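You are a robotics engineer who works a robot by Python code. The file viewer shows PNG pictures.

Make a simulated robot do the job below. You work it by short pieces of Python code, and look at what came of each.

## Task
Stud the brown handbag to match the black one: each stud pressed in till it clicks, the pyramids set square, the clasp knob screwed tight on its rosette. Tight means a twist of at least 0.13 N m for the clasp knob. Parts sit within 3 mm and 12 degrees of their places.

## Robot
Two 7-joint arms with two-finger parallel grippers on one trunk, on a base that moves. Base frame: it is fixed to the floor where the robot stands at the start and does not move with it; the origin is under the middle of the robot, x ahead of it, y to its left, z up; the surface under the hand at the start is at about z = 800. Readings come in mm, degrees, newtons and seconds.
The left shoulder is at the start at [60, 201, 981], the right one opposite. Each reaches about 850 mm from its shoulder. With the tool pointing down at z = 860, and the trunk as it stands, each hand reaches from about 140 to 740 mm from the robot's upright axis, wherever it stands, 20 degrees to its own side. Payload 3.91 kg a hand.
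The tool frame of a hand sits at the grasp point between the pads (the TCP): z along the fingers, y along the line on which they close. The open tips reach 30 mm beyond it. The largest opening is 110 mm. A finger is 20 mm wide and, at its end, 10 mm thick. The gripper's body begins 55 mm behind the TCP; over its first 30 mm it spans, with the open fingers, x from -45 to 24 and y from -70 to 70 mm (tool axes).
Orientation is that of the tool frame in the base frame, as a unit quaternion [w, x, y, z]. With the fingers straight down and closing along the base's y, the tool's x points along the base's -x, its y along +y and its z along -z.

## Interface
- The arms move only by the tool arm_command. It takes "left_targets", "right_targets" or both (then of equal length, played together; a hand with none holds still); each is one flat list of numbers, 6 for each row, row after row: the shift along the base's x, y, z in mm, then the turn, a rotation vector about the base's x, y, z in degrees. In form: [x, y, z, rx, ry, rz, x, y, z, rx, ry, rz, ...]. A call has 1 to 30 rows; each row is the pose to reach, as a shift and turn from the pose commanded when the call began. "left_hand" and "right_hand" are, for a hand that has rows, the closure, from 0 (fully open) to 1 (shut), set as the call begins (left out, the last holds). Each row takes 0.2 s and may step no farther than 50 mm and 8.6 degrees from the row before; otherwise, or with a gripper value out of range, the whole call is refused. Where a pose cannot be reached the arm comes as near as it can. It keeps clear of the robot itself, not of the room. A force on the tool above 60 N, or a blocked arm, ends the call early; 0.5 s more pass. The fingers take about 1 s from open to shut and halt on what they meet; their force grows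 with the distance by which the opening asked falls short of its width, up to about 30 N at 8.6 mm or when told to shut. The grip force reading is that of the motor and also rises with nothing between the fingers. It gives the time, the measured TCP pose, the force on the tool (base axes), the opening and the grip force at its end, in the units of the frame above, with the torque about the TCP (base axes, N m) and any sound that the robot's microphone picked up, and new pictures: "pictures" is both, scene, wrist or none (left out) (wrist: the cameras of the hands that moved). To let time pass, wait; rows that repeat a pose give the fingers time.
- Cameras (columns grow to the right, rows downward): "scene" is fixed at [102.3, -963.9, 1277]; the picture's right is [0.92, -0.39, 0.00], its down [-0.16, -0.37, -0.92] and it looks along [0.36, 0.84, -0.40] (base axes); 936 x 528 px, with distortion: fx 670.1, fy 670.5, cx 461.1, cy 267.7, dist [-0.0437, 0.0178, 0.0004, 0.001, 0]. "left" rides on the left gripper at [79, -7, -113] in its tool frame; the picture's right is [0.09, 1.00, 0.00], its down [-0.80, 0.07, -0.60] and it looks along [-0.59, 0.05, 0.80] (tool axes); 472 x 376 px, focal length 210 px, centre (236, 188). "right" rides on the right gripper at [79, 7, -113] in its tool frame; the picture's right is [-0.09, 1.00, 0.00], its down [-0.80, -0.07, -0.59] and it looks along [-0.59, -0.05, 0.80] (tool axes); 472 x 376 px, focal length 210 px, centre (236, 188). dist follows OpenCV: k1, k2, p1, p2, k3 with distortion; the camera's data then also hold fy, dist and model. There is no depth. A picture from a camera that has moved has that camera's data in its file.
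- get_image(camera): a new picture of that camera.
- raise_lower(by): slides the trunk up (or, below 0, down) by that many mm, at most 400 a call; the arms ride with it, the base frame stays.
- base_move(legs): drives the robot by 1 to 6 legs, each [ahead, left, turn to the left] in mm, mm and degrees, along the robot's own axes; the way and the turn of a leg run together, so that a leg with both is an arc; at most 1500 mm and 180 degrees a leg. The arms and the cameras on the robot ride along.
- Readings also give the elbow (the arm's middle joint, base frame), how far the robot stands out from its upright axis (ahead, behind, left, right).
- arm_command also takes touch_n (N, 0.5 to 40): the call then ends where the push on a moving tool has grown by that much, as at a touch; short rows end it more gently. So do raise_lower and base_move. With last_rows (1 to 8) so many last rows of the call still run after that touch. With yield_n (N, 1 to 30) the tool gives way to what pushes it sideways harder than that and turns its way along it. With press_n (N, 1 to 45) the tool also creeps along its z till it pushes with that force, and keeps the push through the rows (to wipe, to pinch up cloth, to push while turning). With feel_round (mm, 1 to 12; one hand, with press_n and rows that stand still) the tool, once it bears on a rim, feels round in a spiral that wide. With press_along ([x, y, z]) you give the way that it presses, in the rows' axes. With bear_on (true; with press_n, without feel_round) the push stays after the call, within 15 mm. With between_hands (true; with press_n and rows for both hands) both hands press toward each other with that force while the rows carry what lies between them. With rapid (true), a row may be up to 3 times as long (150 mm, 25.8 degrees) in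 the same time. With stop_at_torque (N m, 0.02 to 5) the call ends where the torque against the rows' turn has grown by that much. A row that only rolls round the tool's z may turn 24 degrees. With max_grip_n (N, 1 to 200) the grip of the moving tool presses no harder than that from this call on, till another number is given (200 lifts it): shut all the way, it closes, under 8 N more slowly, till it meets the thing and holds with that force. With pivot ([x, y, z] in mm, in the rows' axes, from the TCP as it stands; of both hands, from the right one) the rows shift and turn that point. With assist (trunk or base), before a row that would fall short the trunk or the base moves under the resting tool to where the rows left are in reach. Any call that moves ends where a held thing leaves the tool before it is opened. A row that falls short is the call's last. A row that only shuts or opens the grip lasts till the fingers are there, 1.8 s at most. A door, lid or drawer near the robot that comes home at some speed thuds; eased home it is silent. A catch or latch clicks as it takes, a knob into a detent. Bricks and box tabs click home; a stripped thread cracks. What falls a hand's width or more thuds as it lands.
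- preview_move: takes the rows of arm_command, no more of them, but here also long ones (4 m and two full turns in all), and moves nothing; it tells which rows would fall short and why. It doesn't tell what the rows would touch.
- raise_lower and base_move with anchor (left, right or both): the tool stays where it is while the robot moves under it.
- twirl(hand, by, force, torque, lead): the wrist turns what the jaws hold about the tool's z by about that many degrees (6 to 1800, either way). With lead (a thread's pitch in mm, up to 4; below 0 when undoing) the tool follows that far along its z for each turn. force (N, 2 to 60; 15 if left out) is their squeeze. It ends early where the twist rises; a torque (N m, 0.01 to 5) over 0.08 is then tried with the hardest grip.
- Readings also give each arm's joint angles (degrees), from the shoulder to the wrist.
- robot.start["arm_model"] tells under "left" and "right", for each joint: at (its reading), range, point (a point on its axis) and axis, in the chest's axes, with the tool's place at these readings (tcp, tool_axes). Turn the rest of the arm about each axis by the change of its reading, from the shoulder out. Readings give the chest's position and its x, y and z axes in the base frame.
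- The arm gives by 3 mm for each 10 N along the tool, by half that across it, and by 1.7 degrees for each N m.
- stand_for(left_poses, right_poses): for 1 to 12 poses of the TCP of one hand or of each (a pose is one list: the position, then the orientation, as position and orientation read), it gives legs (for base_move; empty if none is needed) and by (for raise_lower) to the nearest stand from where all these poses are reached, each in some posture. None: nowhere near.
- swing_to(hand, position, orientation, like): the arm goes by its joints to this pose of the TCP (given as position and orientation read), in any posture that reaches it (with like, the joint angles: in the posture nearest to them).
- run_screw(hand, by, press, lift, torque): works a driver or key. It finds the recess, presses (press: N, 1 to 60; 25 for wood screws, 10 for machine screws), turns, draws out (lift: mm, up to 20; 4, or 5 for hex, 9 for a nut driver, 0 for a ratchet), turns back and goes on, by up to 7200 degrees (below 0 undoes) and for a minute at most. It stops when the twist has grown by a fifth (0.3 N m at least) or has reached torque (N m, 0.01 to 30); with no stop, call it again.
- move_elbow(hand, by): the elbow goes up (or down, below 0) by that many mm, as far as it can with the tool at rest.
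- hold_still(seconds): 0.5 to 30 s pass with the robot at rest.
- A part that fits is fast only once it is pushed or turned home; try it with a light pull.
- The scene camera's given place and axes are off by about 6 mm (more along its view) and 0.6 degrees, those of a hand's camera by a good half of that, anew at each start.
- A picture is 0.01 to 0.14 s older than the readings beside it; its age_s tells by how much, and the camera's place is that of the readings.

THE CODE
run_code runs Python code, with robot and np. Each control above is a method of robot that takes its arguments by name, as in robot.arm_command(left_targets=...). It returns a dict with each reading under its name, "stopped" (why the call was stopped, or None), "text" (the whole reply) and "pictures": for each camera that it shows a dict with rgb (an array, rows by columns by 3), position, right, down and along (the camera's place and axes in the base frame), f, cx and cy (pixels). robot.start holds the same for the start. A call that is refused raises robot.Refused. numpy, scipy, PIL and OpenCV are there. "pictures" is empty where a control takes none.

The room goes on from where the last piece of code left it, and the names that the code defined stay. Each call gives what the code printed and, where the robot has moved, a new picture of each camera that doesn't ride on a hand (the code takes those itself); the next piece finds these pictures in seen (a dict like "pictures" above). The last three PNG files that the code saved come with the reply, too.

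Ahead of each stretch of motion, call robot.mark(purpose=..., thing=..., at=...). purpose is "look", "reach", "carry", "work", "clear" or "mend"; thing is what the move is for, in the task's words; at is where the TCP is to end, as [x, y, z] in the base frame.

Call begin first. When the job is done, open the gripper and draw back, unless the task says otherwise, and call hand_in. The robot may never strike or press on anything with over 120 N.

Request:
begin()

```text
The code runs in /workdir/runs/start0.
time: 0.0
left_position: [369.9, 249.4, 1117.2]
left_orientation: [-0.001, 0.0, 1.0, 0.0]
left_wrist_force: [-0.4, 0.0, -0.3]
left_torque: [-0.05, 0.03, -0.02]
left_width: 110.1
left_finger_force: 0.1
left_joint angles: [-9.3, 0.9, 4.1, 89.1, -19.6, 94.6, 12.6]
left_elbow: [65.9, 319.8, 1300.7]
right_position: [369.4, -73.1, 1109.5]
right_orientation: [-0.001, -0.001, 1.0, 0.0]
right_wrist_force: [0.0, 0.3, 0.3]
right_torque: [0.02, -0.03, 0.01]
right_width: 110.2
right_finger_force: 0.0
right_joint angles: [-32.4, 13.9, 6.0, 86.7, -17.0, 92.2, 39.6]
right_elbow: [128.9, -273.0, 1305.4]
trunk travel left (down, up): [-425.0, 165.0]
robot x, y, heading: [-0.1, -1.1, 0.2]
stands out: [423.0, 287.0, 386.0, 348.0]
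chest position: [0.8, -0.0, 981.2]
chest axes: [[1.0, 0.0, -0.0012], [0.0, 1.0, -0.0004], [0.0012, 0.0004, 1.0]]
at 0 s; pictures: scene
```

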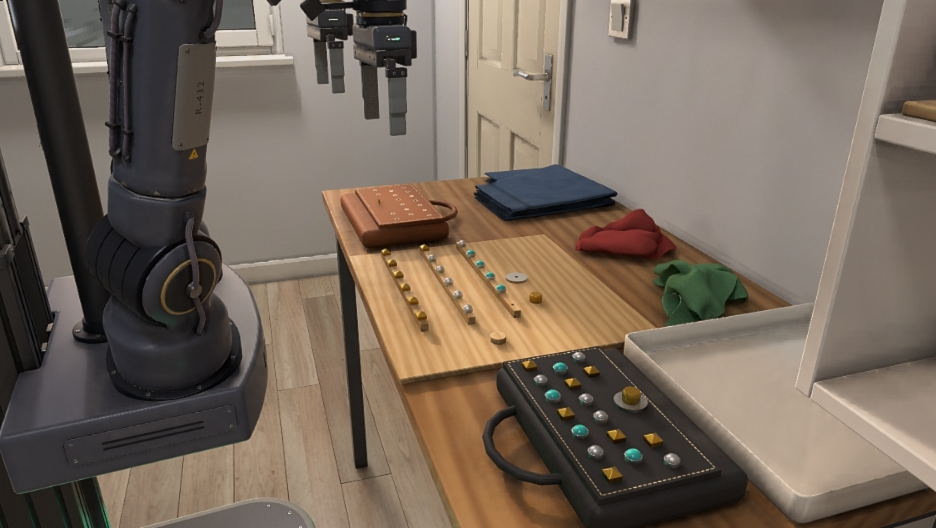

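```python
from PIL import Image
import cv2, json
print(robot.start.keys())
print(robot.start['arm_model'])
def save(p,name,scale=1,crop=None):
    im=Image.fromarray(p['rgb'])
    if crop: im=im.crop(crop)
    if scale!=1: im=im.resize((int(im.width*scale),int(im.height*scale)),Image.LANCZOS)
    im.save(name)
P0={}
for c in ['scene','left','right']:
    r=robot.get_image(camera=c)
    print(r.keys())
    p=r['pictures'][c]; P0[c]=p
    print({k:v for k,v in p.items() if k!='rgb'})
save(P0['scene'],'s.png',3,(320,160,780,528))
save(P0['left'],'l.png',2.5)
save(P0['right'],'r.png',2.5)
```

```text
dict_keys(['stopped', 'text', 'time', 'left_position', 'left_orientation', 'left_wrist_force', 'left_torque', 'left_width', 'left_finger_force', 'left_joint angles', 'left_elbow', 'right_position', 'right_orientation', 'right_wrist_force', 'right_torque', 'right_width', 'right_finger_force', 'right_joint angles', 'right_elbow', 'trunk travel left (down, up)', 'robot x, y, heading', 'stands out', 'chest position', 'chest axes', 'pictures', 'arm_model'])
{'left': {'at': [-9.33, 0.85, 4.12, 89.12, -19.61, 94.59, 12.64], 'range': [[-129.0, 129.0], [-84.0, 118.0], [-147.0, 147.0], [2.0, 152.0], [-164.0, 164.0], [-115.0, 115.0], [-172.0, 172.0]], 'point': [[59.0, 145.9, -150.8], [58.8, 201.1, 0.4], [60.2, 235.6, 95.7], [63.4, 316.1, 318.2], [160.5, 294.3, 326.3], [366.8, 248.0, 343.5], [366.9, 248.0, 273.5]], 'axis': [[-0.0011, 0.3426, 0.9395], [0.1625, 0.9271, -0.3378], [-0.0135, -0.3403, -0.9402], [0.2329, 0.9134, -0.3339], [-0.9725, 0.2182, -0.0813], [0.2189, 0.9757, 0.0007], [-0.0014, -0.0004, 1.0]], 'slides': [False, False, False, False, False, False, False], 'tcp': [367.1, 248.1, 138.5], 'tool_axes': [[-1.0, 0.0, -0.0014], [0.0, 1.0, 0.0004], [0.0014, 0.0004, -1.0]]}, 'right':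 {'at': [-32.44, 13.87, 5.95, 86.73, -17.03, 92.18, 39.64], 'range': [[-129.0, 129.0], [-84.0, 118.0], [-147.0, 147.0], [2.0, 152.0], [-164.0, 164.0], [-115.0, 115.0], [-172.0, 172.0]], 'point': [[59.0, -146.5, -150.9], [58.8, -201.8, 0.2], [79.2, -223.3, 97.2], [126.8, -273.6, 323.4], [203.6, -209.9, 327.4], [366.9, -74.7, 335.7], [367.0, -74.7, 265.7]], 'axis': [[0.0011, 0.3432, -0.9393], [-0.5368, 0.7926, 0.289], [0.2012, -0.2124, 0.9563], [-0.6189, 0.7291, 0.2922], [0.7695, 0.6374, 0.0393], [-0.6379, 0.7701, -0.0005], [0.0013, 0.0004, -1.0]], 'slides': [False, False, False, False, False, False, False], 'tcp': [367.2, -74.6, 130.7], 'tool_axes': [[-1.0, 0.0001, -0.0013], [0.0001, 1.0, 0.0004], [0.0013, 0.0004, -1.0]]}}
dict_keys(['stopped', 'text', 'taken', 'pictures'])
{'position': array([ 102.3, -963.9, 1277. ]), 'right': array([ 0.9194, -0.3933,  0.    ]), 'down': array([-0.1584, -0.3703, -0.9153]), 'along': array([ 0.36  ,  0.8416, -0.4027]), 'f': 670.1, 'cx': 461.1, 'cy': 267.7, 'fy': 670.5, 'dist': array([-0.0437,  0.0178,  0.0004,  0.001 ,  0.    ]), 'model': 'radial', 'age_s': 0.048}
dict_keys(['stopped', 'text', 'taken', 'pictures'])
{'position': array([ 292.6,  242.1, 1231.8]), 'right': array([-8.550e-02,  9.963e-01,  5.000e-04]), 'down': array([0.8017, 0.0685, 0.5939]), 'along': array([ 0.5917,  0.0512, -0.8046]), 'f': 210.5, 'cx': 236.0, 'cy': 188.0, 'age_s': 0.051}
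dict_keys(['stopped', 'text', 'taken', 'pictures'])
{'position': array([ 290.6,  -66.3, 1224.7]), 'right': array([ 0.0873,  0.9962, -0.0011]), 'down': array([ 0.8019, -0.0697,  0.5932]), 'along': array([ 0.5909, -0.0526, -0.805 ]), 'f': 210.5, 'cx': 236.0, 'cy': 188.0, 'age_s': 0.042}
at 0 s; pictures: s.png, l.png, r.png
```

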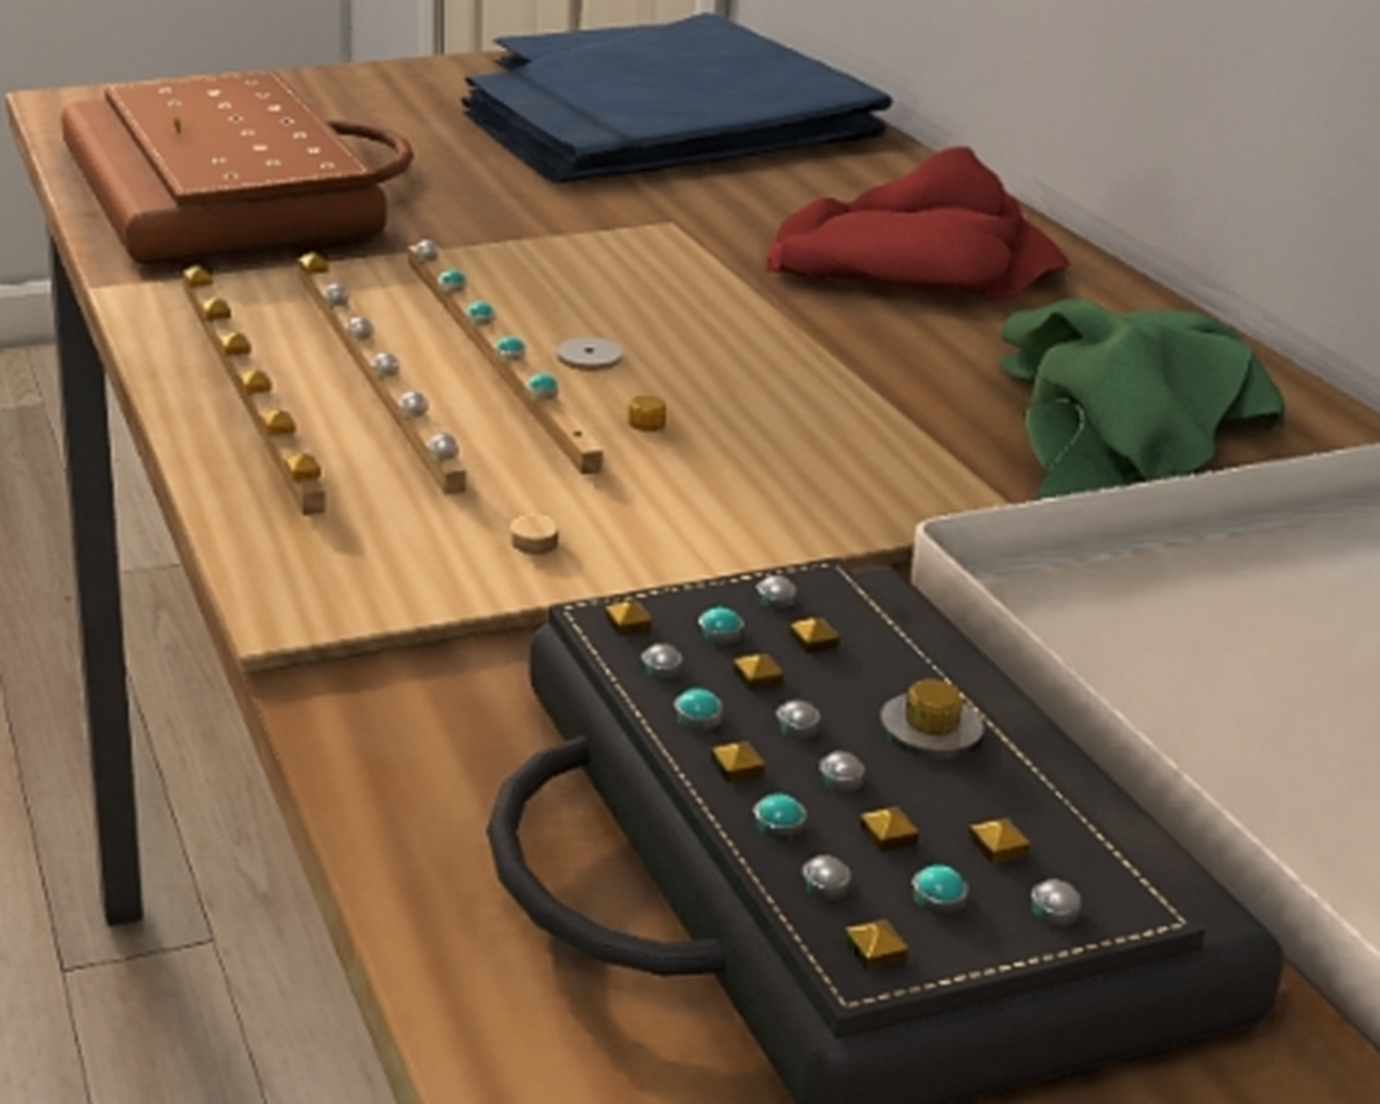

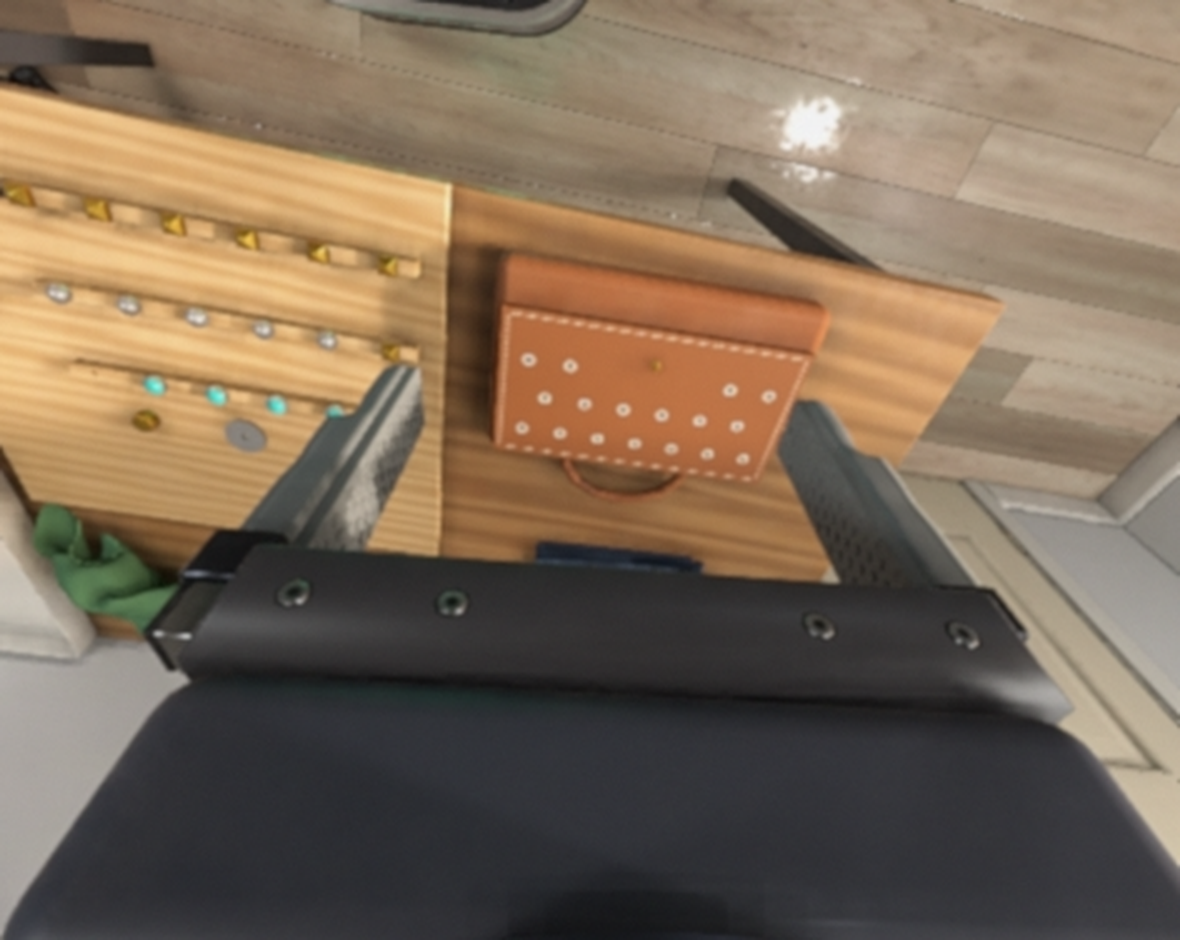

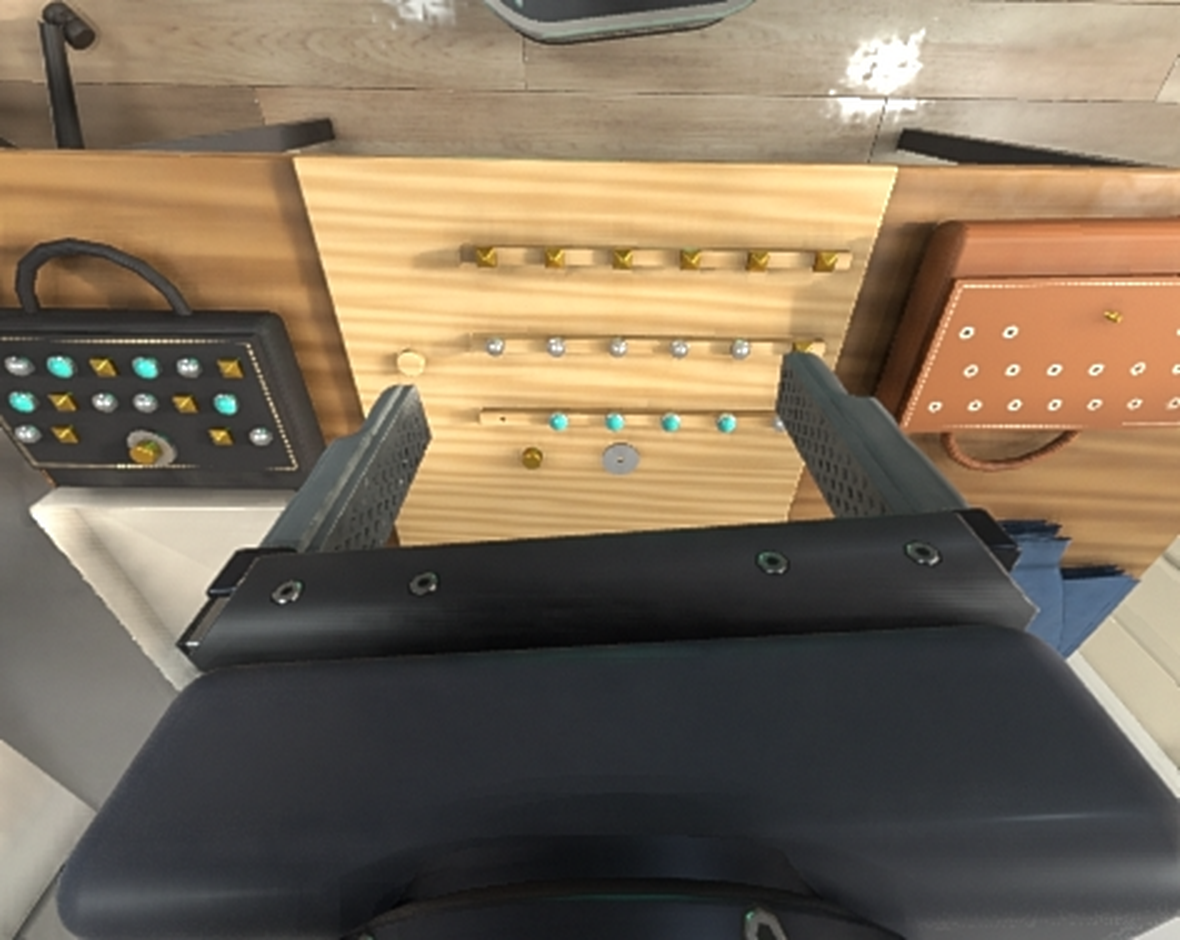

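```python
def grab(c,n=6):
    ps=[robot.get_image(camera=c)['pictures'][c] for i in range(n)]
    p=dict(ps[-1]); p['rgb']=np.mean([q['rgb'].astype(float) for q in ps],0).round().astype(np.uint8)
    p['sd']=np.std([q['rgb'].astype(float) for q in ps],0).mean()
    return p
for c in ['scene','left','right']:
    P0[c]=grab(c,8); print(P0[c]['sd'])
save(P0['scene'],'s.png',6,(370,230,570,360))
save(P0['scene'],'l.png',8,(330,170,470,260))
save(P0['right'],'r.png',6,(140,80,360,210))
```

```text
0.6902771843815154
4.522199024486247
4.195913830924934
at 0 s; pictures: s.png, l.png, r.png
```

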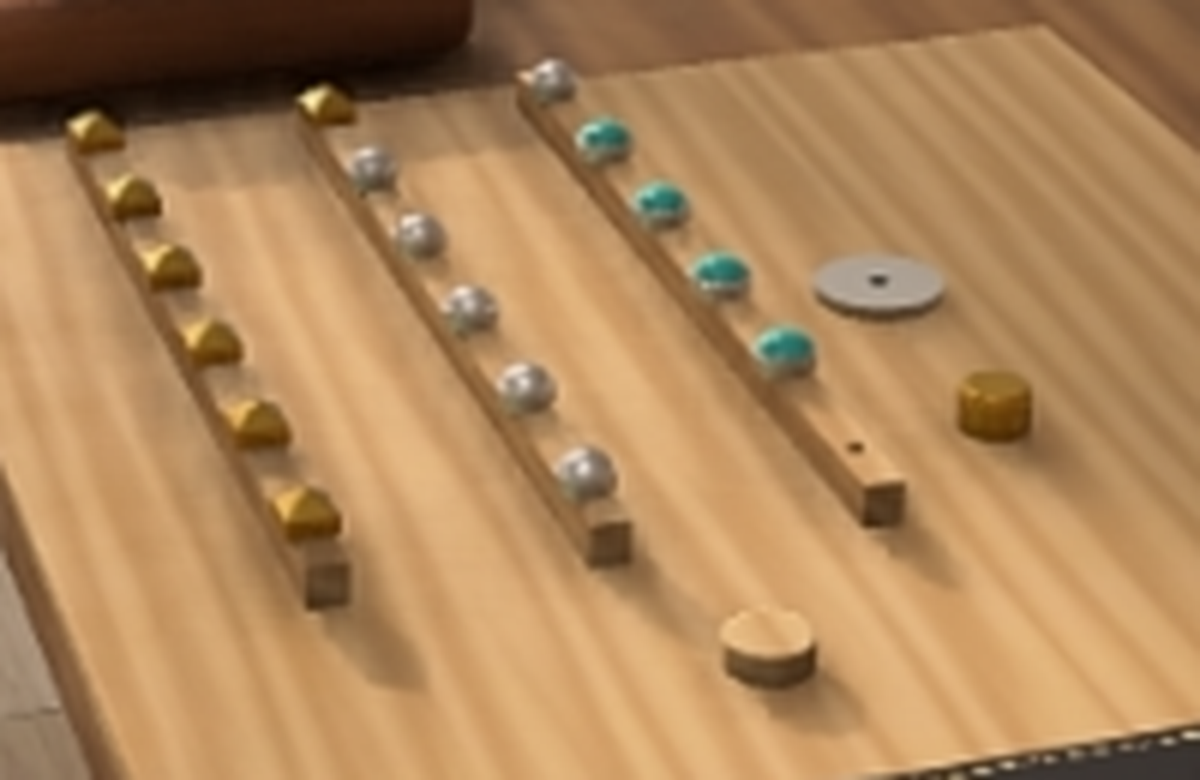

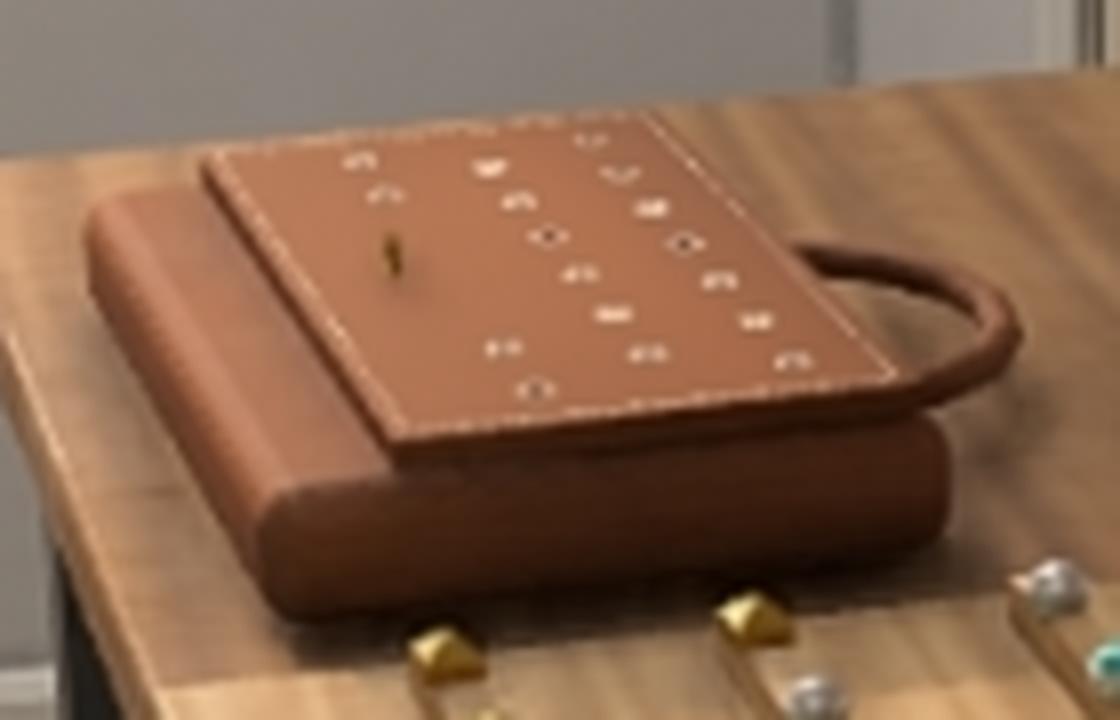

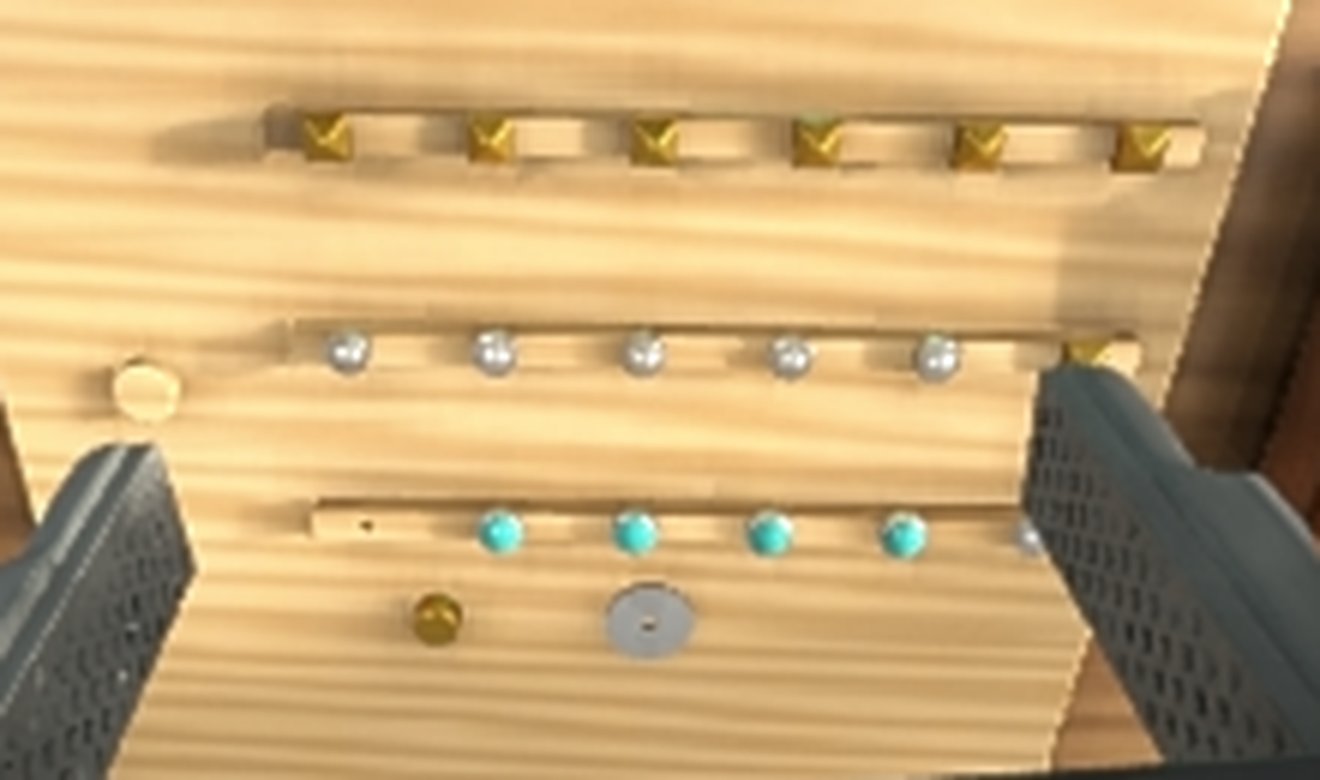

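```python
from scipy.spatial.transform import Rotation as Rot
from scipy.optimize import least_squares
from scipy import ndimage as ndi
np.set_printoptions(precision=2,suppress=True,linewidth=150)
def camR(p): return np.array([p['right'],p['down'],p['along']])
def proj(p,X):
    X=np.atleast_2d(X); c=(X-p['position'])@camR(p).T
    x=c[:,0]/c[:,2]; y=c[:,1]/c[:,2]
    if 'dist' in p:
        k1,k2,p1,p2,k3=p['dist']; r2=x*x+y*y; d=1+k1*r2+k2*r2*r2+k3*r2**3
        x,y=x*d+2*p1*x*y+p2*(r2+2*x*x), y*d+p1*(r2+2*y*y)+2*p2*x*y
    return np.c_[p['f']*x+p['cx'],p.get('fy',p['f'])*y+p['cy']]
def ray(p,uv):
    uv=np.atleast_2d(np.array(uv,float))
    K=np.array([[p['f'],0,p['cx']],[0,p.get('fy',p['f']),p['cy']],[0,0,1]])
    n=cv2.undistortPoints(uv.reshape(-1,1,2),K,p.get('dist',np.zeros(5))).reshape(-1,2)
    d=np.c_[n,np.ones(len(n))]@camR(p)
    return d/np.linalg.norm(d,axis=1,keepdims=True)
def onz(p,uv,z):
    d=ray(p,uv); t=(z-p['position'][2])/d[:,2]
    return p['position']+d*t[:,None]
def tri(obs):
    A=np.zeros((3,3));b=np.zeros(3)
    for p,uv in obs:
        d=ray(p,uv)[0];M=np.eye(3)-np.outer(d,d);A+=M;b+=M@p['position']
    X=np.linalg.solve(A,b)
    return X,[np.round(proj(p,X)[0]-uv,1) for p,uv in obs]
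S=lambda x,y:(370+x/6-.5,230+y/6-.5)
Rr=lambda x,y:(140+x/6-.5,80+y/6-.5)
sc={'a':[(307,512),(260,423),(214,342),(172,267),(133,196),(95,131)],'b':[(586,472),(526,387),(469,308),(419,235),(372,167),(326,104)],'c':[(855,447),(786,352),(721,274),(661,204),(604,139),(550,79)],'ros':[(879,281)],'knob':[(995,404)],'puck':[(768,634)]}
rc={'a':[(328,137),(492,139),(655,142),(817,143),(980,146),(1141,147)],'b':[(349,352),(494,353),(643,354),(790,356),(937,358),(1085,358)],'c':[(366,524),(500,532),(635,533),(770,534),(904,536),(1038,537)],'ros':[(649,622)],'knob':[(437,619)],'puck':[(146,392)]}
for k in sc:
    for a,b in zip(sc[k],rc[k]):
        print(k,tri([(P0['scene'],S(*a)),(P0['right'],Rr(*b))]))
save(P0['left'],'l.png',7,(180,90,350,210))
save(P0['right'],'r.png',8,(350,80,472,200))
save(P0['scene'],'s.png',5,(480,335,760,528))
```

```text
a (array([ 385.69, -151.39,  824.75]), [array([-0.4,  0.1]), array([0. , 0.4])])
a (array([ 390.82, -102.03,  824.93]), [array([-0.5,  0.1]), array([-0. ,  0.5])])
a (array([395.63, -52.85, 825.24]), [array([-0.4,  0.1]), array([-0. ,  0.4])])
a (array([400.11,  -4.04, 825.76]), [array([-0.4,  0.1]), array([-0. ,  0.4])])
a (array([404.84,  44.94, 826.73]), [array([-0.3,  0. ]), array([-0. ,  0.3])])
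a (array([408.8 ,  93.  , 827.91]), [array([-0.1, -0. ]), array([-0. ,  0.2])])
b (array([ 455.1 , -158.74,  824.54]), [array([-0.8,  0.4]), array([-0. ,  0.7])])
b (array([ 459.5 , -110.24,  825.12]), [array([-0.8,  0.4]), array([-0. ,  0.7])])
b (array([464.02, -60.49, 825.4 ]), [array([-0.8,  0.3]), array([-0.1,  0.7])])
b (array([468.87, -11.49, 825.91]), [array([-0.8,  0.3]), array([-0.1,  0.7])])
b (array([473.54,  37.41, 826.64]), [array([-0.8,  0.3]), array([-0.1,  0.7])])
b (array([477.51,  86.44, 827.39]), [array([-0.8,  0.3]), array([-0.1,  0.8])])
c (array([ 524.58, -166.71,  820.68]), [array([-1.2,  0.7]), array([-0. ,  0.9])])
c (array([ 529.88, -117.09,  824.39]), [array([-1. ,  0.6]), array([-0. ,  0.9])])
c (array([534.44, -67.51, 825.12]), [array([-1.1,  0.7]), array([-0.1,  1. ])])
c (array([539.15, -17.97, 825.29]), [array([-1.1,  0.6]), array([-0.1,  1. ])])
c (array([543.54,  31.13, 825.94]), [array([-0.9,  0.5]), array([-0.1,  0.8])])
c (array([547.53,  80.1 , 826.54]), [array([-0.8,  0.4]), array([-0.1,  0.7])])
ros (array([584.38, -64.53, 812.45]), [array([-1.2,  0.9]), array([-0.1,  1. ])])
knob (array([ 574.46, -148.48,  814.27]), [array([-1.4,  1. ]), array([-0.1,  1.1])])
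puck (array([ 467.6 , -234.68,  815.55]), [array([-1.1,  0.5]), array([-0. ,  0.8])])
at 0 s; pictures: l.png, r.png, s.png
```

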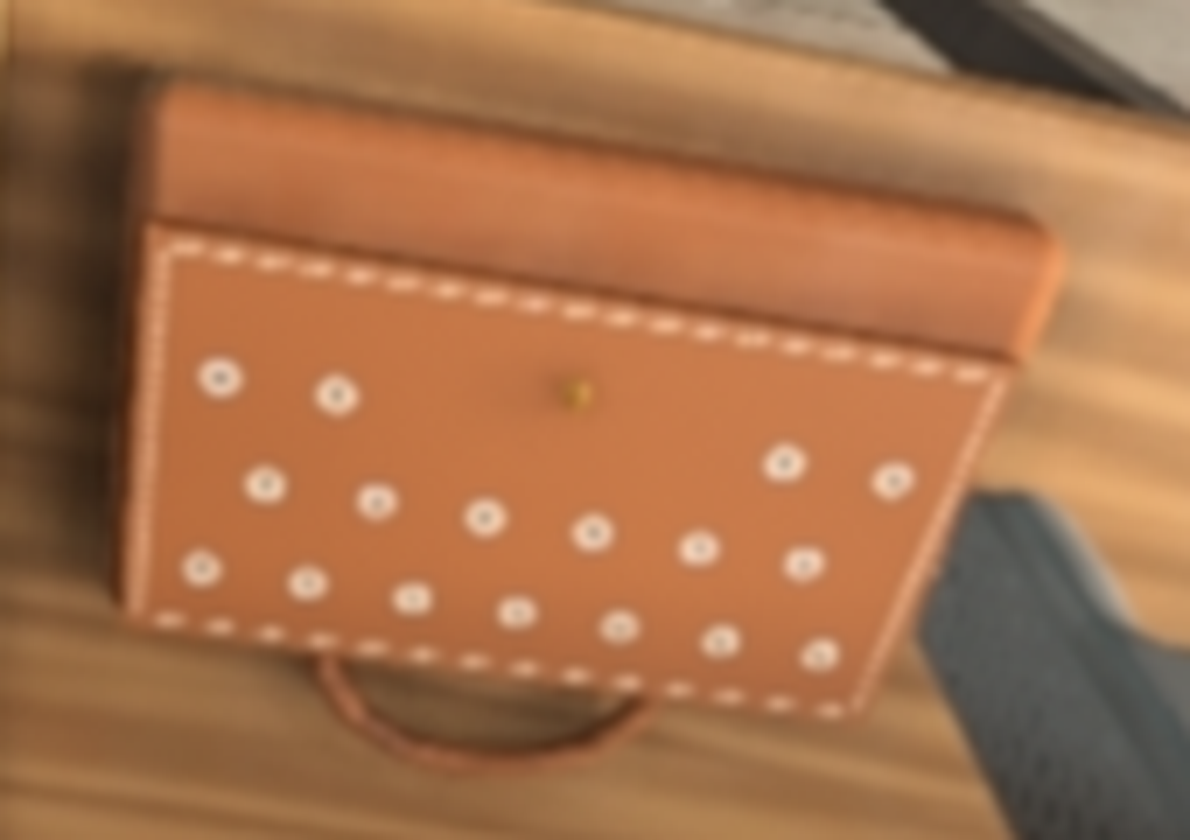

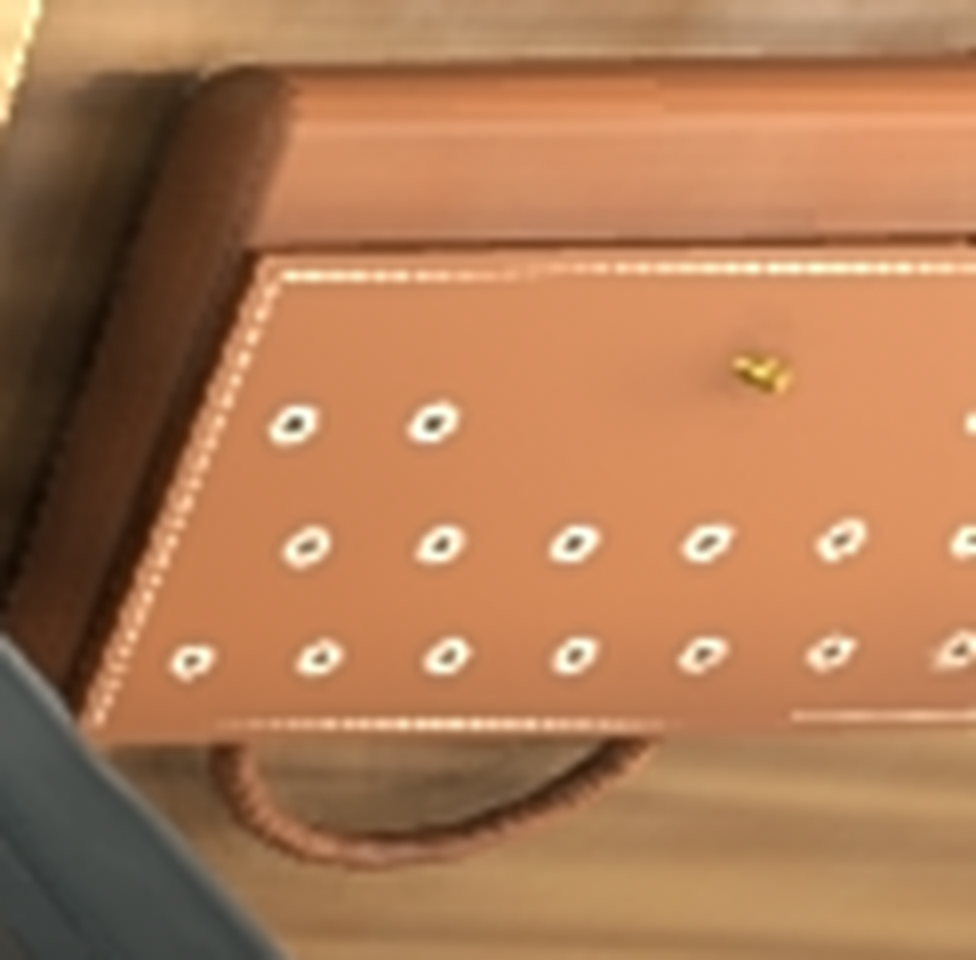

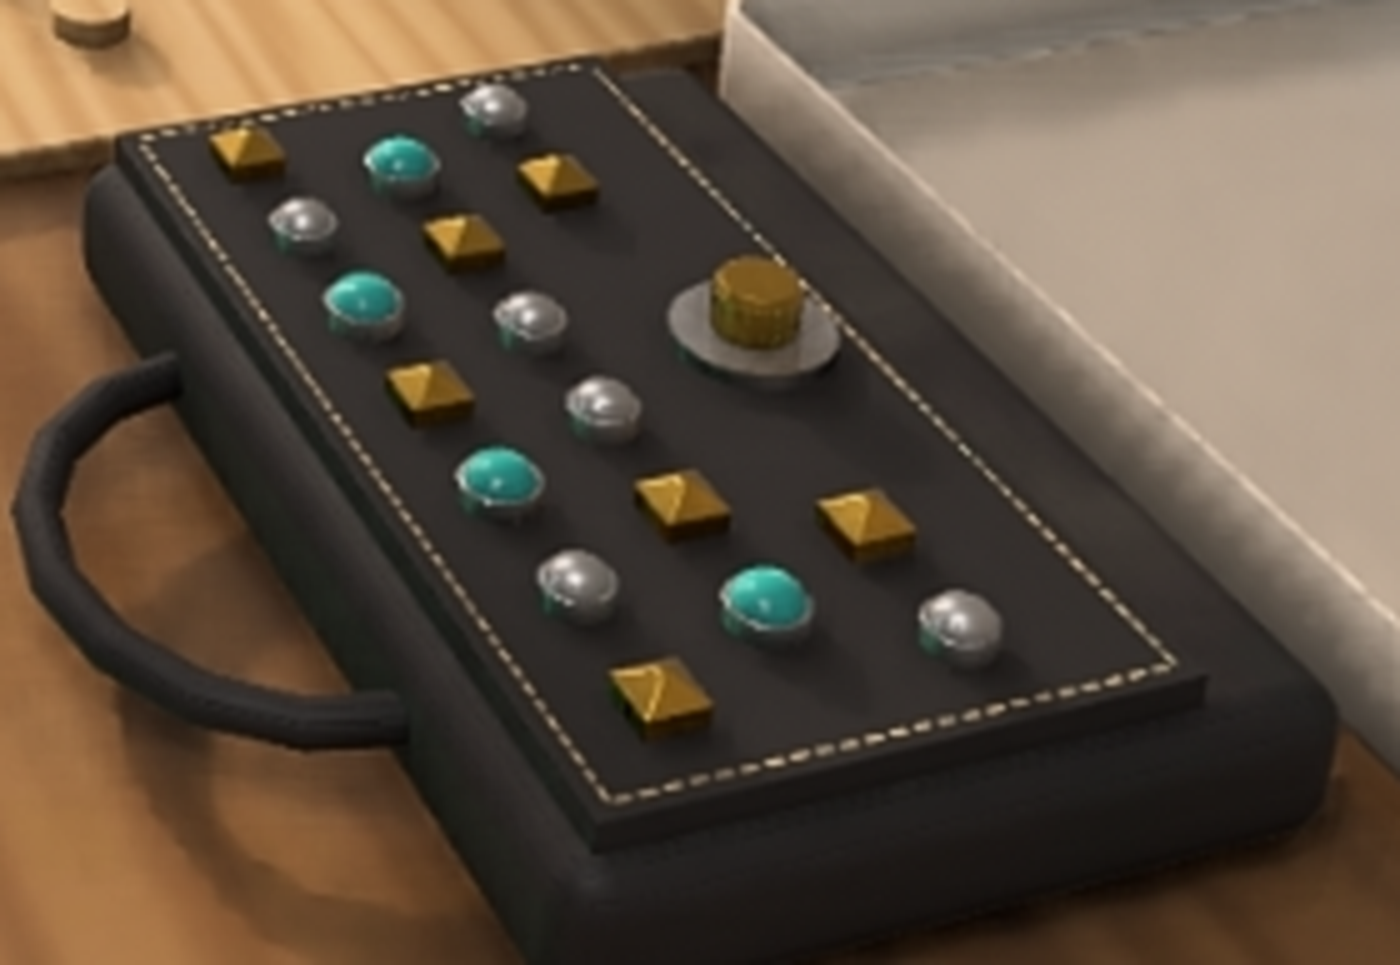

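```python
def refine_ring(p,uv,r=4.5,it=4):
    # centroid of the pale eyelet ring (blue channel stands out on brown)
    im=p['rgb'].astype(float)[:,:,2]
    u,v=uv
    for i in range(it):
        x0,x1,y0,y1=int(u-r-3),int(u+r+4),int(v-r-3),int(v+r+4)
        x0=max(x0,0);y0=max(y0,0)
        sub=im[y0:y1,x0:x1]; yy,xx=np.mgrid[y0:y0+sub.shape[0],x0:x0+sub.shape[1]]
        d=np.hypot(xx-u,yy-v)
        bg=np.median(sub[(d>r)&(d<r+2.5)])
        w=np.clip(sub-bg-8,0,None)*(d<=r)
        u,v=(w*xx).sum()/w.sum(),(w*yy).sum()/w.sum()
    return np.array([u,v])
Lh=[(220,378),(337,395),(785,463),(893,481),(265,484),(377,501),(485,517),(593,533),(699,548),(804,564),(202,568),(308,583),(413,598),(517,612),(619,627),(720,641),(820,655)]
Lh=np.array([refine_ring(P0['left'],(180+x/7-.5,90+y/7-.5)) for x,y in Lh])
Rh={0:(294,424),1:(433,423),4:(307,546),5:(441,544),6:(574,543),7:(707,542),8:(841,540),10:(191,662),11:(319,658),12:(447,656),13:(575,655),14:(703,654),15:(831,652)}
Rh={k:refine_ring(P0['right'],(350+x/8-.5,80+y/8-.5)) for k,(x,y) in Rh.items()}
Sh={0:(536,389),1:(503,348),2:(385,194),3:(361,160),4:(648,353),5:(614,314),6:(580,274),7:(549,236),8:(519,201),9:(490,167),10:(793,361),11:(757,320),12:(719,281),13:(685,244),14:(652,208),15:(620,175),16:(590,140)}
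Sh={k:np.array((330+x/8-.5,170+y/8-.5)) for k,(x,y) in Sh.items()}
for k in range(17):
    o=[(P0['left'],Lh[k]),(P0['scene'],Sh[k])]
    if k in Rh:o.append((P0['right'],Rh[k]))
    print(k,*tri(o), tri([o[0],o[2]])[0] if k in Rh else '')
Bk=[(247,155),(303,222),(363,299),(429,390),(499,478),(578,578),(660,693),(402,162),(464,240),(530,317),(603,404),(682,500),(767,597),(494,107),(558,179),(866,520),(960,622),(753,330)]
for x,y in Bk: print(onz(P0['scene'],(480+x/5-.5,335+y/5-.5),848)[0])
save(P0['left'],'l.png',7,(0,60,180,200))
```

```text
0 [469.14 206.58 843.14] [array([-0.7, -1.9]), array([0.8, 0.6]), array([1.8, 1.4])] [472.4  207.61 836.9 ]
1 [471.67 239.72 842.79] [array([-0.6, -2. ]), array([0.9, 0.6]), array([1.9, 1.4])] [475.18 241.23 836.41]
2 [482.1  373.29 845.14] [array([ 0.3, -1.4]), array([ 1.2, -0.7])] 
3 [485.11 406.59 844.8 ] [array([ 0.3, -1.3]), array([ 1.1, -0.6])] 
4 [502.28 220.39 843.32] [array([-0.7, -1.8]), array([0.7, 0.6]), array([1.8, 1.5])] [505.94 221.66 837.04]
5 [504.92 253.73 842.73] [array([-0.6, -1.9]), array([0.7, 0.6]), array([1.9, 1.5])] [508.68 255.47 836.42]
6 [507.3  286.72 843.01] [array([-0.6, -2. ]), array([0.8, 0.5]), array([2. , 1.5])] [511.46 289.06 836.36]
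7 [509.87 319.66 843.01] [array([-0.6, -2. ]), array([0.9, 0.6]), array([2.3, 1.5])] [514.4  322.77 835.77]
8 [512.42 352.89 842.72] [array([-0.5, -2.1]), array([0.9, 0.5]), array([2.3, 1.6])] [516.99 356.53 835.58]
9 [515.82 387.65 844.51] [array([ 0.3, -1.2]), array([ 1. , -0.7])] 
10 [533.16 201.8  843.02] [array([-0.6, -1.7]), array([0.6, 0.6]), array([1.7, 1.5])] [537.09 202.79 836.97]
11 [535.71 234.65 842.89] [array([-0.6, -1.7]), array([0.5, 0.6]), array([1.7, 1.6])] [539.53 236.08 836.89]
12 [537.91 267.61 842.96] [array([-0.6, -1.9]), array([0.7, 0.5]), array([1.8, 1.6])] [542.1  269.53 836.8 ]
13 [540.5  300.79 842.65] [array([-0.5, -1.8]), array([0.7, 0.5]), array([1.9, 1.6])] [544.82 303.23 836.37]
14 [543.03 333.94 842.46] [array([-0.5, -1.9]), array([0.7, 0.5]), array([2. , 1.6])] [547.62 337.03 835.87]
15 [545.77 367.35 842.  ] [array([-0.5, -2. ]), array([0.8, 0.4]), array([2.1, 1.6])] [550.58 370.94 835.47]
16 [548.99 401.47 844.36] [array([ 0.2, -1.1]), array([ 0.9, -0.7])] 
[ 446.22 -365.82  848.  ]
[ 444.3  -396.47  848.  ]
[ 441.34 -428.93  848.  ]
[ 437.15 -463.99  848.  ]
[ 434.57 -495.79  848.  ]
[ 431.76 -529.09  848.  ]
[ 427.28 -563.5   848.  ]
[ 478.66 -383.17  848.  ]
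[ 474.54 -417.62  848.  ]
[ 471.74 -449.61  848.  ]
[ 468.5  -482.98  848.  ]
[ 464.91 -516.82  848.  ]
[ 462.5  -548.72  848.  ]
[ 512.34 -370.39  848.  ]
[ 508.68 -404.27  848.  ]
[ 495.3  -537.09  848.  ]
[ 492.35 -569.87  848.  ]
[ 514.08 -473.35  848.  ]
at 0 s; pictures: l.png
```

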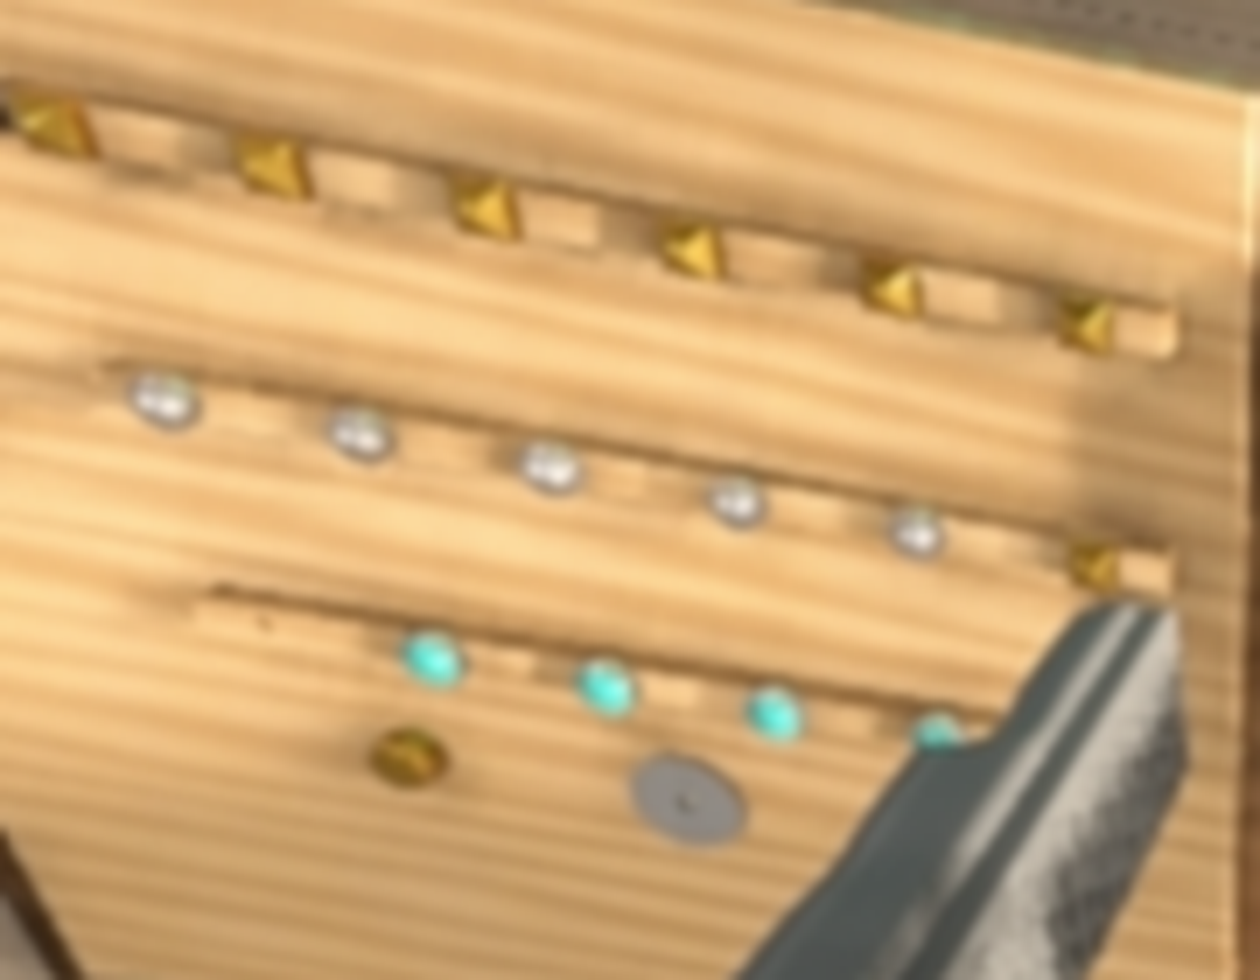

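```python
Ll=lambda x,y:(0+x/7-.5,60+y/7-.5)
lc={'a':[(54,125),(273,167),(488,209),(694,251),(893,289),(1087,326)],'b':[(164,401),(361,435),(551,468),(737,502),(917,533),(1093,565)],'c':[(264,623),(433,659),(607,688),(775,714)],'ros':[(686,802)],'knob':[(408,758)]}
def adj(p,e):
    q=dict(p); R=camR(p); R2=Rot.from_rotvec(np.radians(e[3:])).as_matrix()@R
    q['position']=p['position']+e[:3]; q['right'],q['down'],q['along']=R2; return q
HG=np.array([(0,-3),(0,-2),(0,2),(0,3)]+[(1,j-2.5) for j in range(6)]+[(2,j-3) for j in range(7)],float)
def grid(par,G):
    x,y,z,yaw,a,b=par; c,s=np.cos(np.radians(yaw)),np.sin(np.radians(yaw))
    u=G[:,0]*a; v=G[:,1]*b
    return np.c_[x+c*u-s*v,y+s*u+c*v,np.full(len(G),z)]
RG=np.array([(i,j) for i in range(3) for j in range(6)],float)
def res(x):
    cs=adj(P0['scene'],x[0:6]);cl=adj(P0['left'],x[6:12]);cr=adj(P0['right'],x[12:18])
    H=grid(x[18:24],HG); K=grid(x[24:30],RG)
    r=[(proj(cl,H)-Lh).ravel()/.15]
    for k in Rh: r.append((proj(cr,H[k])[0]-Rh[k])/.2)
    for k in Sh: r.append((proj(cs,H[k])[0]-Sh[k])/.3)
    for i,k in enumerate('abc'):
        for j in range(6):
            if (k,j)==('c',0): continue
            X=K[i*6+j]
            r.append((proj(cs,X)[0]-S(*sc[k][j]))/.6); r.append((proj(cr,X)[0]-Rr(*rc[k][j]))/.4)
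            if j<len(lc[k]): r.append((proj(cl,X)[0]-Ll(*lc[k][j]))/.4)
    r+= [x[0:3]/4.5,x[3:6]/.4,x[6:9]/2.2,x[9:12]/.25,x[12:15]/2.2,x[15:18]/.25]
    return np.concatenate(r)
x0=np.r_[np.zeros(18),477,306,843,-4.4,32,33.2,386,-151,825,-5.4,70,49.3]
s=least_squares(res,x0); x=s.x
cov=np.linalg.inv(s.jac.T@s.jac); sd=np.sqrt(np.diag(cov))
print(np.sqrt(np.mean(s.fun**2)))
print(x.reshape(-1,6)); print(sd.reshape(-1,6))
cs=adj(P0['scene'],x[0:6]);cl=adj(P0['left'],x[6:12]);cr=adj(P0['right'],x[12:18]); XB0=x.copy()
for k in ['ros','knob']: print(k,tri([(cs,S(*sc[k][0])),(cr,Rr(*rc[k][0])),(cl,Ll(*lc[k][0]))]))
print('emptyhole',tri([(cs,S(*sc['c'][0])),(cr,Rr(*rc['c'][0])),(cl,Ll(*lc['c'][0]))]))
print('puck',tri([(cs,S(*sc['puck'][0])),(cr,Rr(*rc['puck'][0]))]))
# board corners
print('board',tri([(cs,(402,380)),(cr,(294/2.5,157/2.5))]),tri([(cs,(350,255.5)),(cr,(897/2.5,168/2.5)),(cl,(450/2.5,184/2.5))]))
print('post base',tri([(cs,(330+396/8-.5,170+278/8-.5)),(cr,(350+741/8-.5,80+363/8-.5))]))
print('post top',tri([(cs,(330+392/8-.5,170+234/8-.5)),(cr,(350+780/8-.5,80+381/8-.5))]))
save(P0['left'],'l.png',5,(90,130,400,260))
```

```text
0.4535570516600326
[[  -0.69    0.28   -8.64   -0.23   -0.18   -0.14]
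 [  -0.79    0.38   -0.37   -0.18    0.04    0.21]
 [   0.96   -0.44    2.43    0.2    -0.15   -0.21]
 [ 479.57  307.54  840.56   -4.34   32.24   33.41]
 [ 388.67 -152.03  820.7    -5.95   70.28   50.43]]
[[3.1  4.18 2.96 0.1  0.14 0.18]
 [1.75 1.9  1.66 0.17 0.15 0.13]
 [1.69 1.62 1.65 0.18 0.14 0.13]
 [2.14 2.36 2.44 0.15 0.18 0.19]
 [1.81 1.88 2.43 0.16 0.35 0.25]]
ros (array([589.74, -63.33, 808.35]), [array([-0.2,  0.1]), array([0. , 0.1]), array([-0. ,  0.1])])
knob (array([ 578.8 , -148.51,  810.57]), [array([-0.3,  0.1]), array([-0. ,  0.1]), array([0. , 0.1])])
emptyhole (array([ 528.44, -167.02,  816.88]), [array([-0.2,  0. ]), array([-0., -0.]), array([0.1, 0.1])])
puck (array([ 470.74, -235.67,  811.82]), [array([-0. , -0.1]), array([0., 0.])])
board (array([ 317.08, -274.97,  801.62]), [array([-0.3,  0. ]), array([0. , 0.3])]) (array([360.14, 145.67, 804.32]), [array([-0.5,  0.3]), array([ 0.4, -0.4]), array([-0.2,  1. ])])
post base (array([466.84, 308.7 , 839.24]), [array([-0.2,  0. ]), array([-0.1,  0.2])])
post top (array([466.38, 307.98, 851.38]), [array([-0.1, -0. ]), array([-0. ,  0.1])])
at 0 s; pictures: l.png
```

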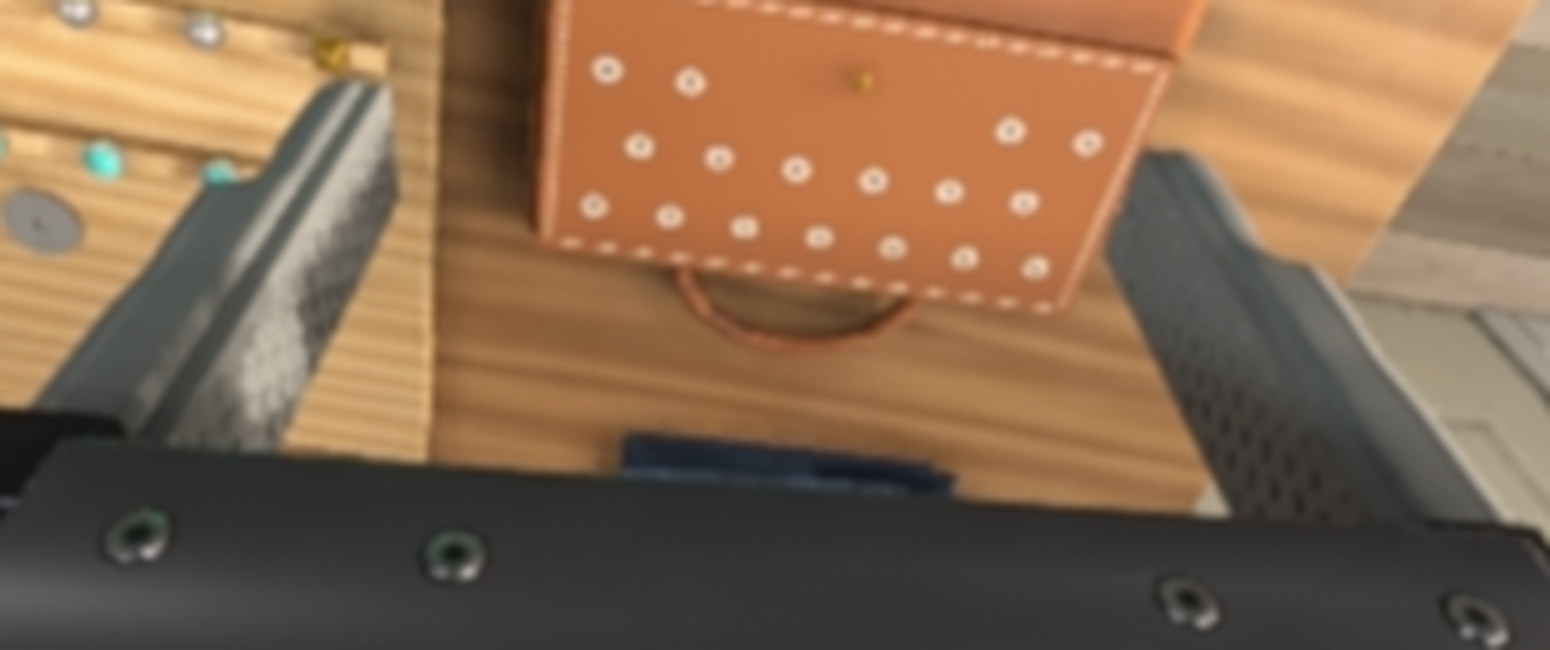

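```python
def q2R(q): return Rot.from_quat([q[1],q[2],q[3],q[0]]).as_matrix()
RD=np.diag([-1.,1,-1])
def Ryaw(y): return Rot.from_euler('z',y,degrees=True).as_matrix()@RD
ST=dict(robot.start); LOG=[]; PICS=[]
def upd(r,show=True):
    global ST
    ST=r; LOG.append({k:v for k,v in r.items() if k!='pictures'})
    if show:
        extra=[l for l in r['text'].split('\n') if not l.startswith(('left_','right_','time','trunk travel','robot x','stands out','chest '))]
        print('t',r['time'],'pos',r['left_position'],'yaw %.2f'%yaw_now(),'F',r['left_wrist_force'],'T',r['left_torque'],'w',r['left_width'],r['left_finger_force'],'stop',r['stopped'],extra)
    return r
def pos(h='left'): return np.array(ST[h+'_position'],float)
def Rnow(h='left'): return q2R(ST[h+'_orientation'])
def yaw_now(h='left'):
    R=Rnow(h); return np.degrees(np.arctan2(-R[0,1],R[1,1]))
def ease(n):
    t=np.arange(1,n+1)/n
    return 0.5*(t*t*(3-2*t))+0.5*(1-np.cos(np.pi*t))/2
def rows_to(P,R=None,n=None,h='left',v=42):
    d=np.array(P,float)-pos(h)
    rv=np.zeros(3) if R is None else np.degrees(Rot.from_matrix(R@Rnow(h).T).as_rotvec())
    if n is None: n=int(max(2,np.ceil(np.linalg.norm(d)*1.55/v),np.ceil(np.linalg.norm(rv)*1.55/8)))
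    return np.array([np.r_[d*s,rv*s] for s in ease(n)])
def flat(a): return [float(v) for v in np.asarray(a).ravel()]
def clo(w): return float(np.clip(1-w/110,0,1))
def snap(tag,n=6,h='left'):
    p=grab(h,n); p['tcp']=pos(h); p['R']=Rnow(h); p['w']=ST[h+'_width']; p['tag']=tag; PICS.append(p)
    return p
p=dict(P0['left']); p.update(tcp=pos(),R=Rnow(),w=ST['left_width'],tag='start'); PICS.append(p)
L=rows_to([440,165,970],Ryaw(-5.7),n=10); Rr_=rows_to([330,-340,1120],None,n=10,h='right')
print(robot.preview_move(left_targets=flat(L),right_targets=flat(Rr_))['text'])
```

```text
every row is in reach
at 0 s; pictures: scene
```

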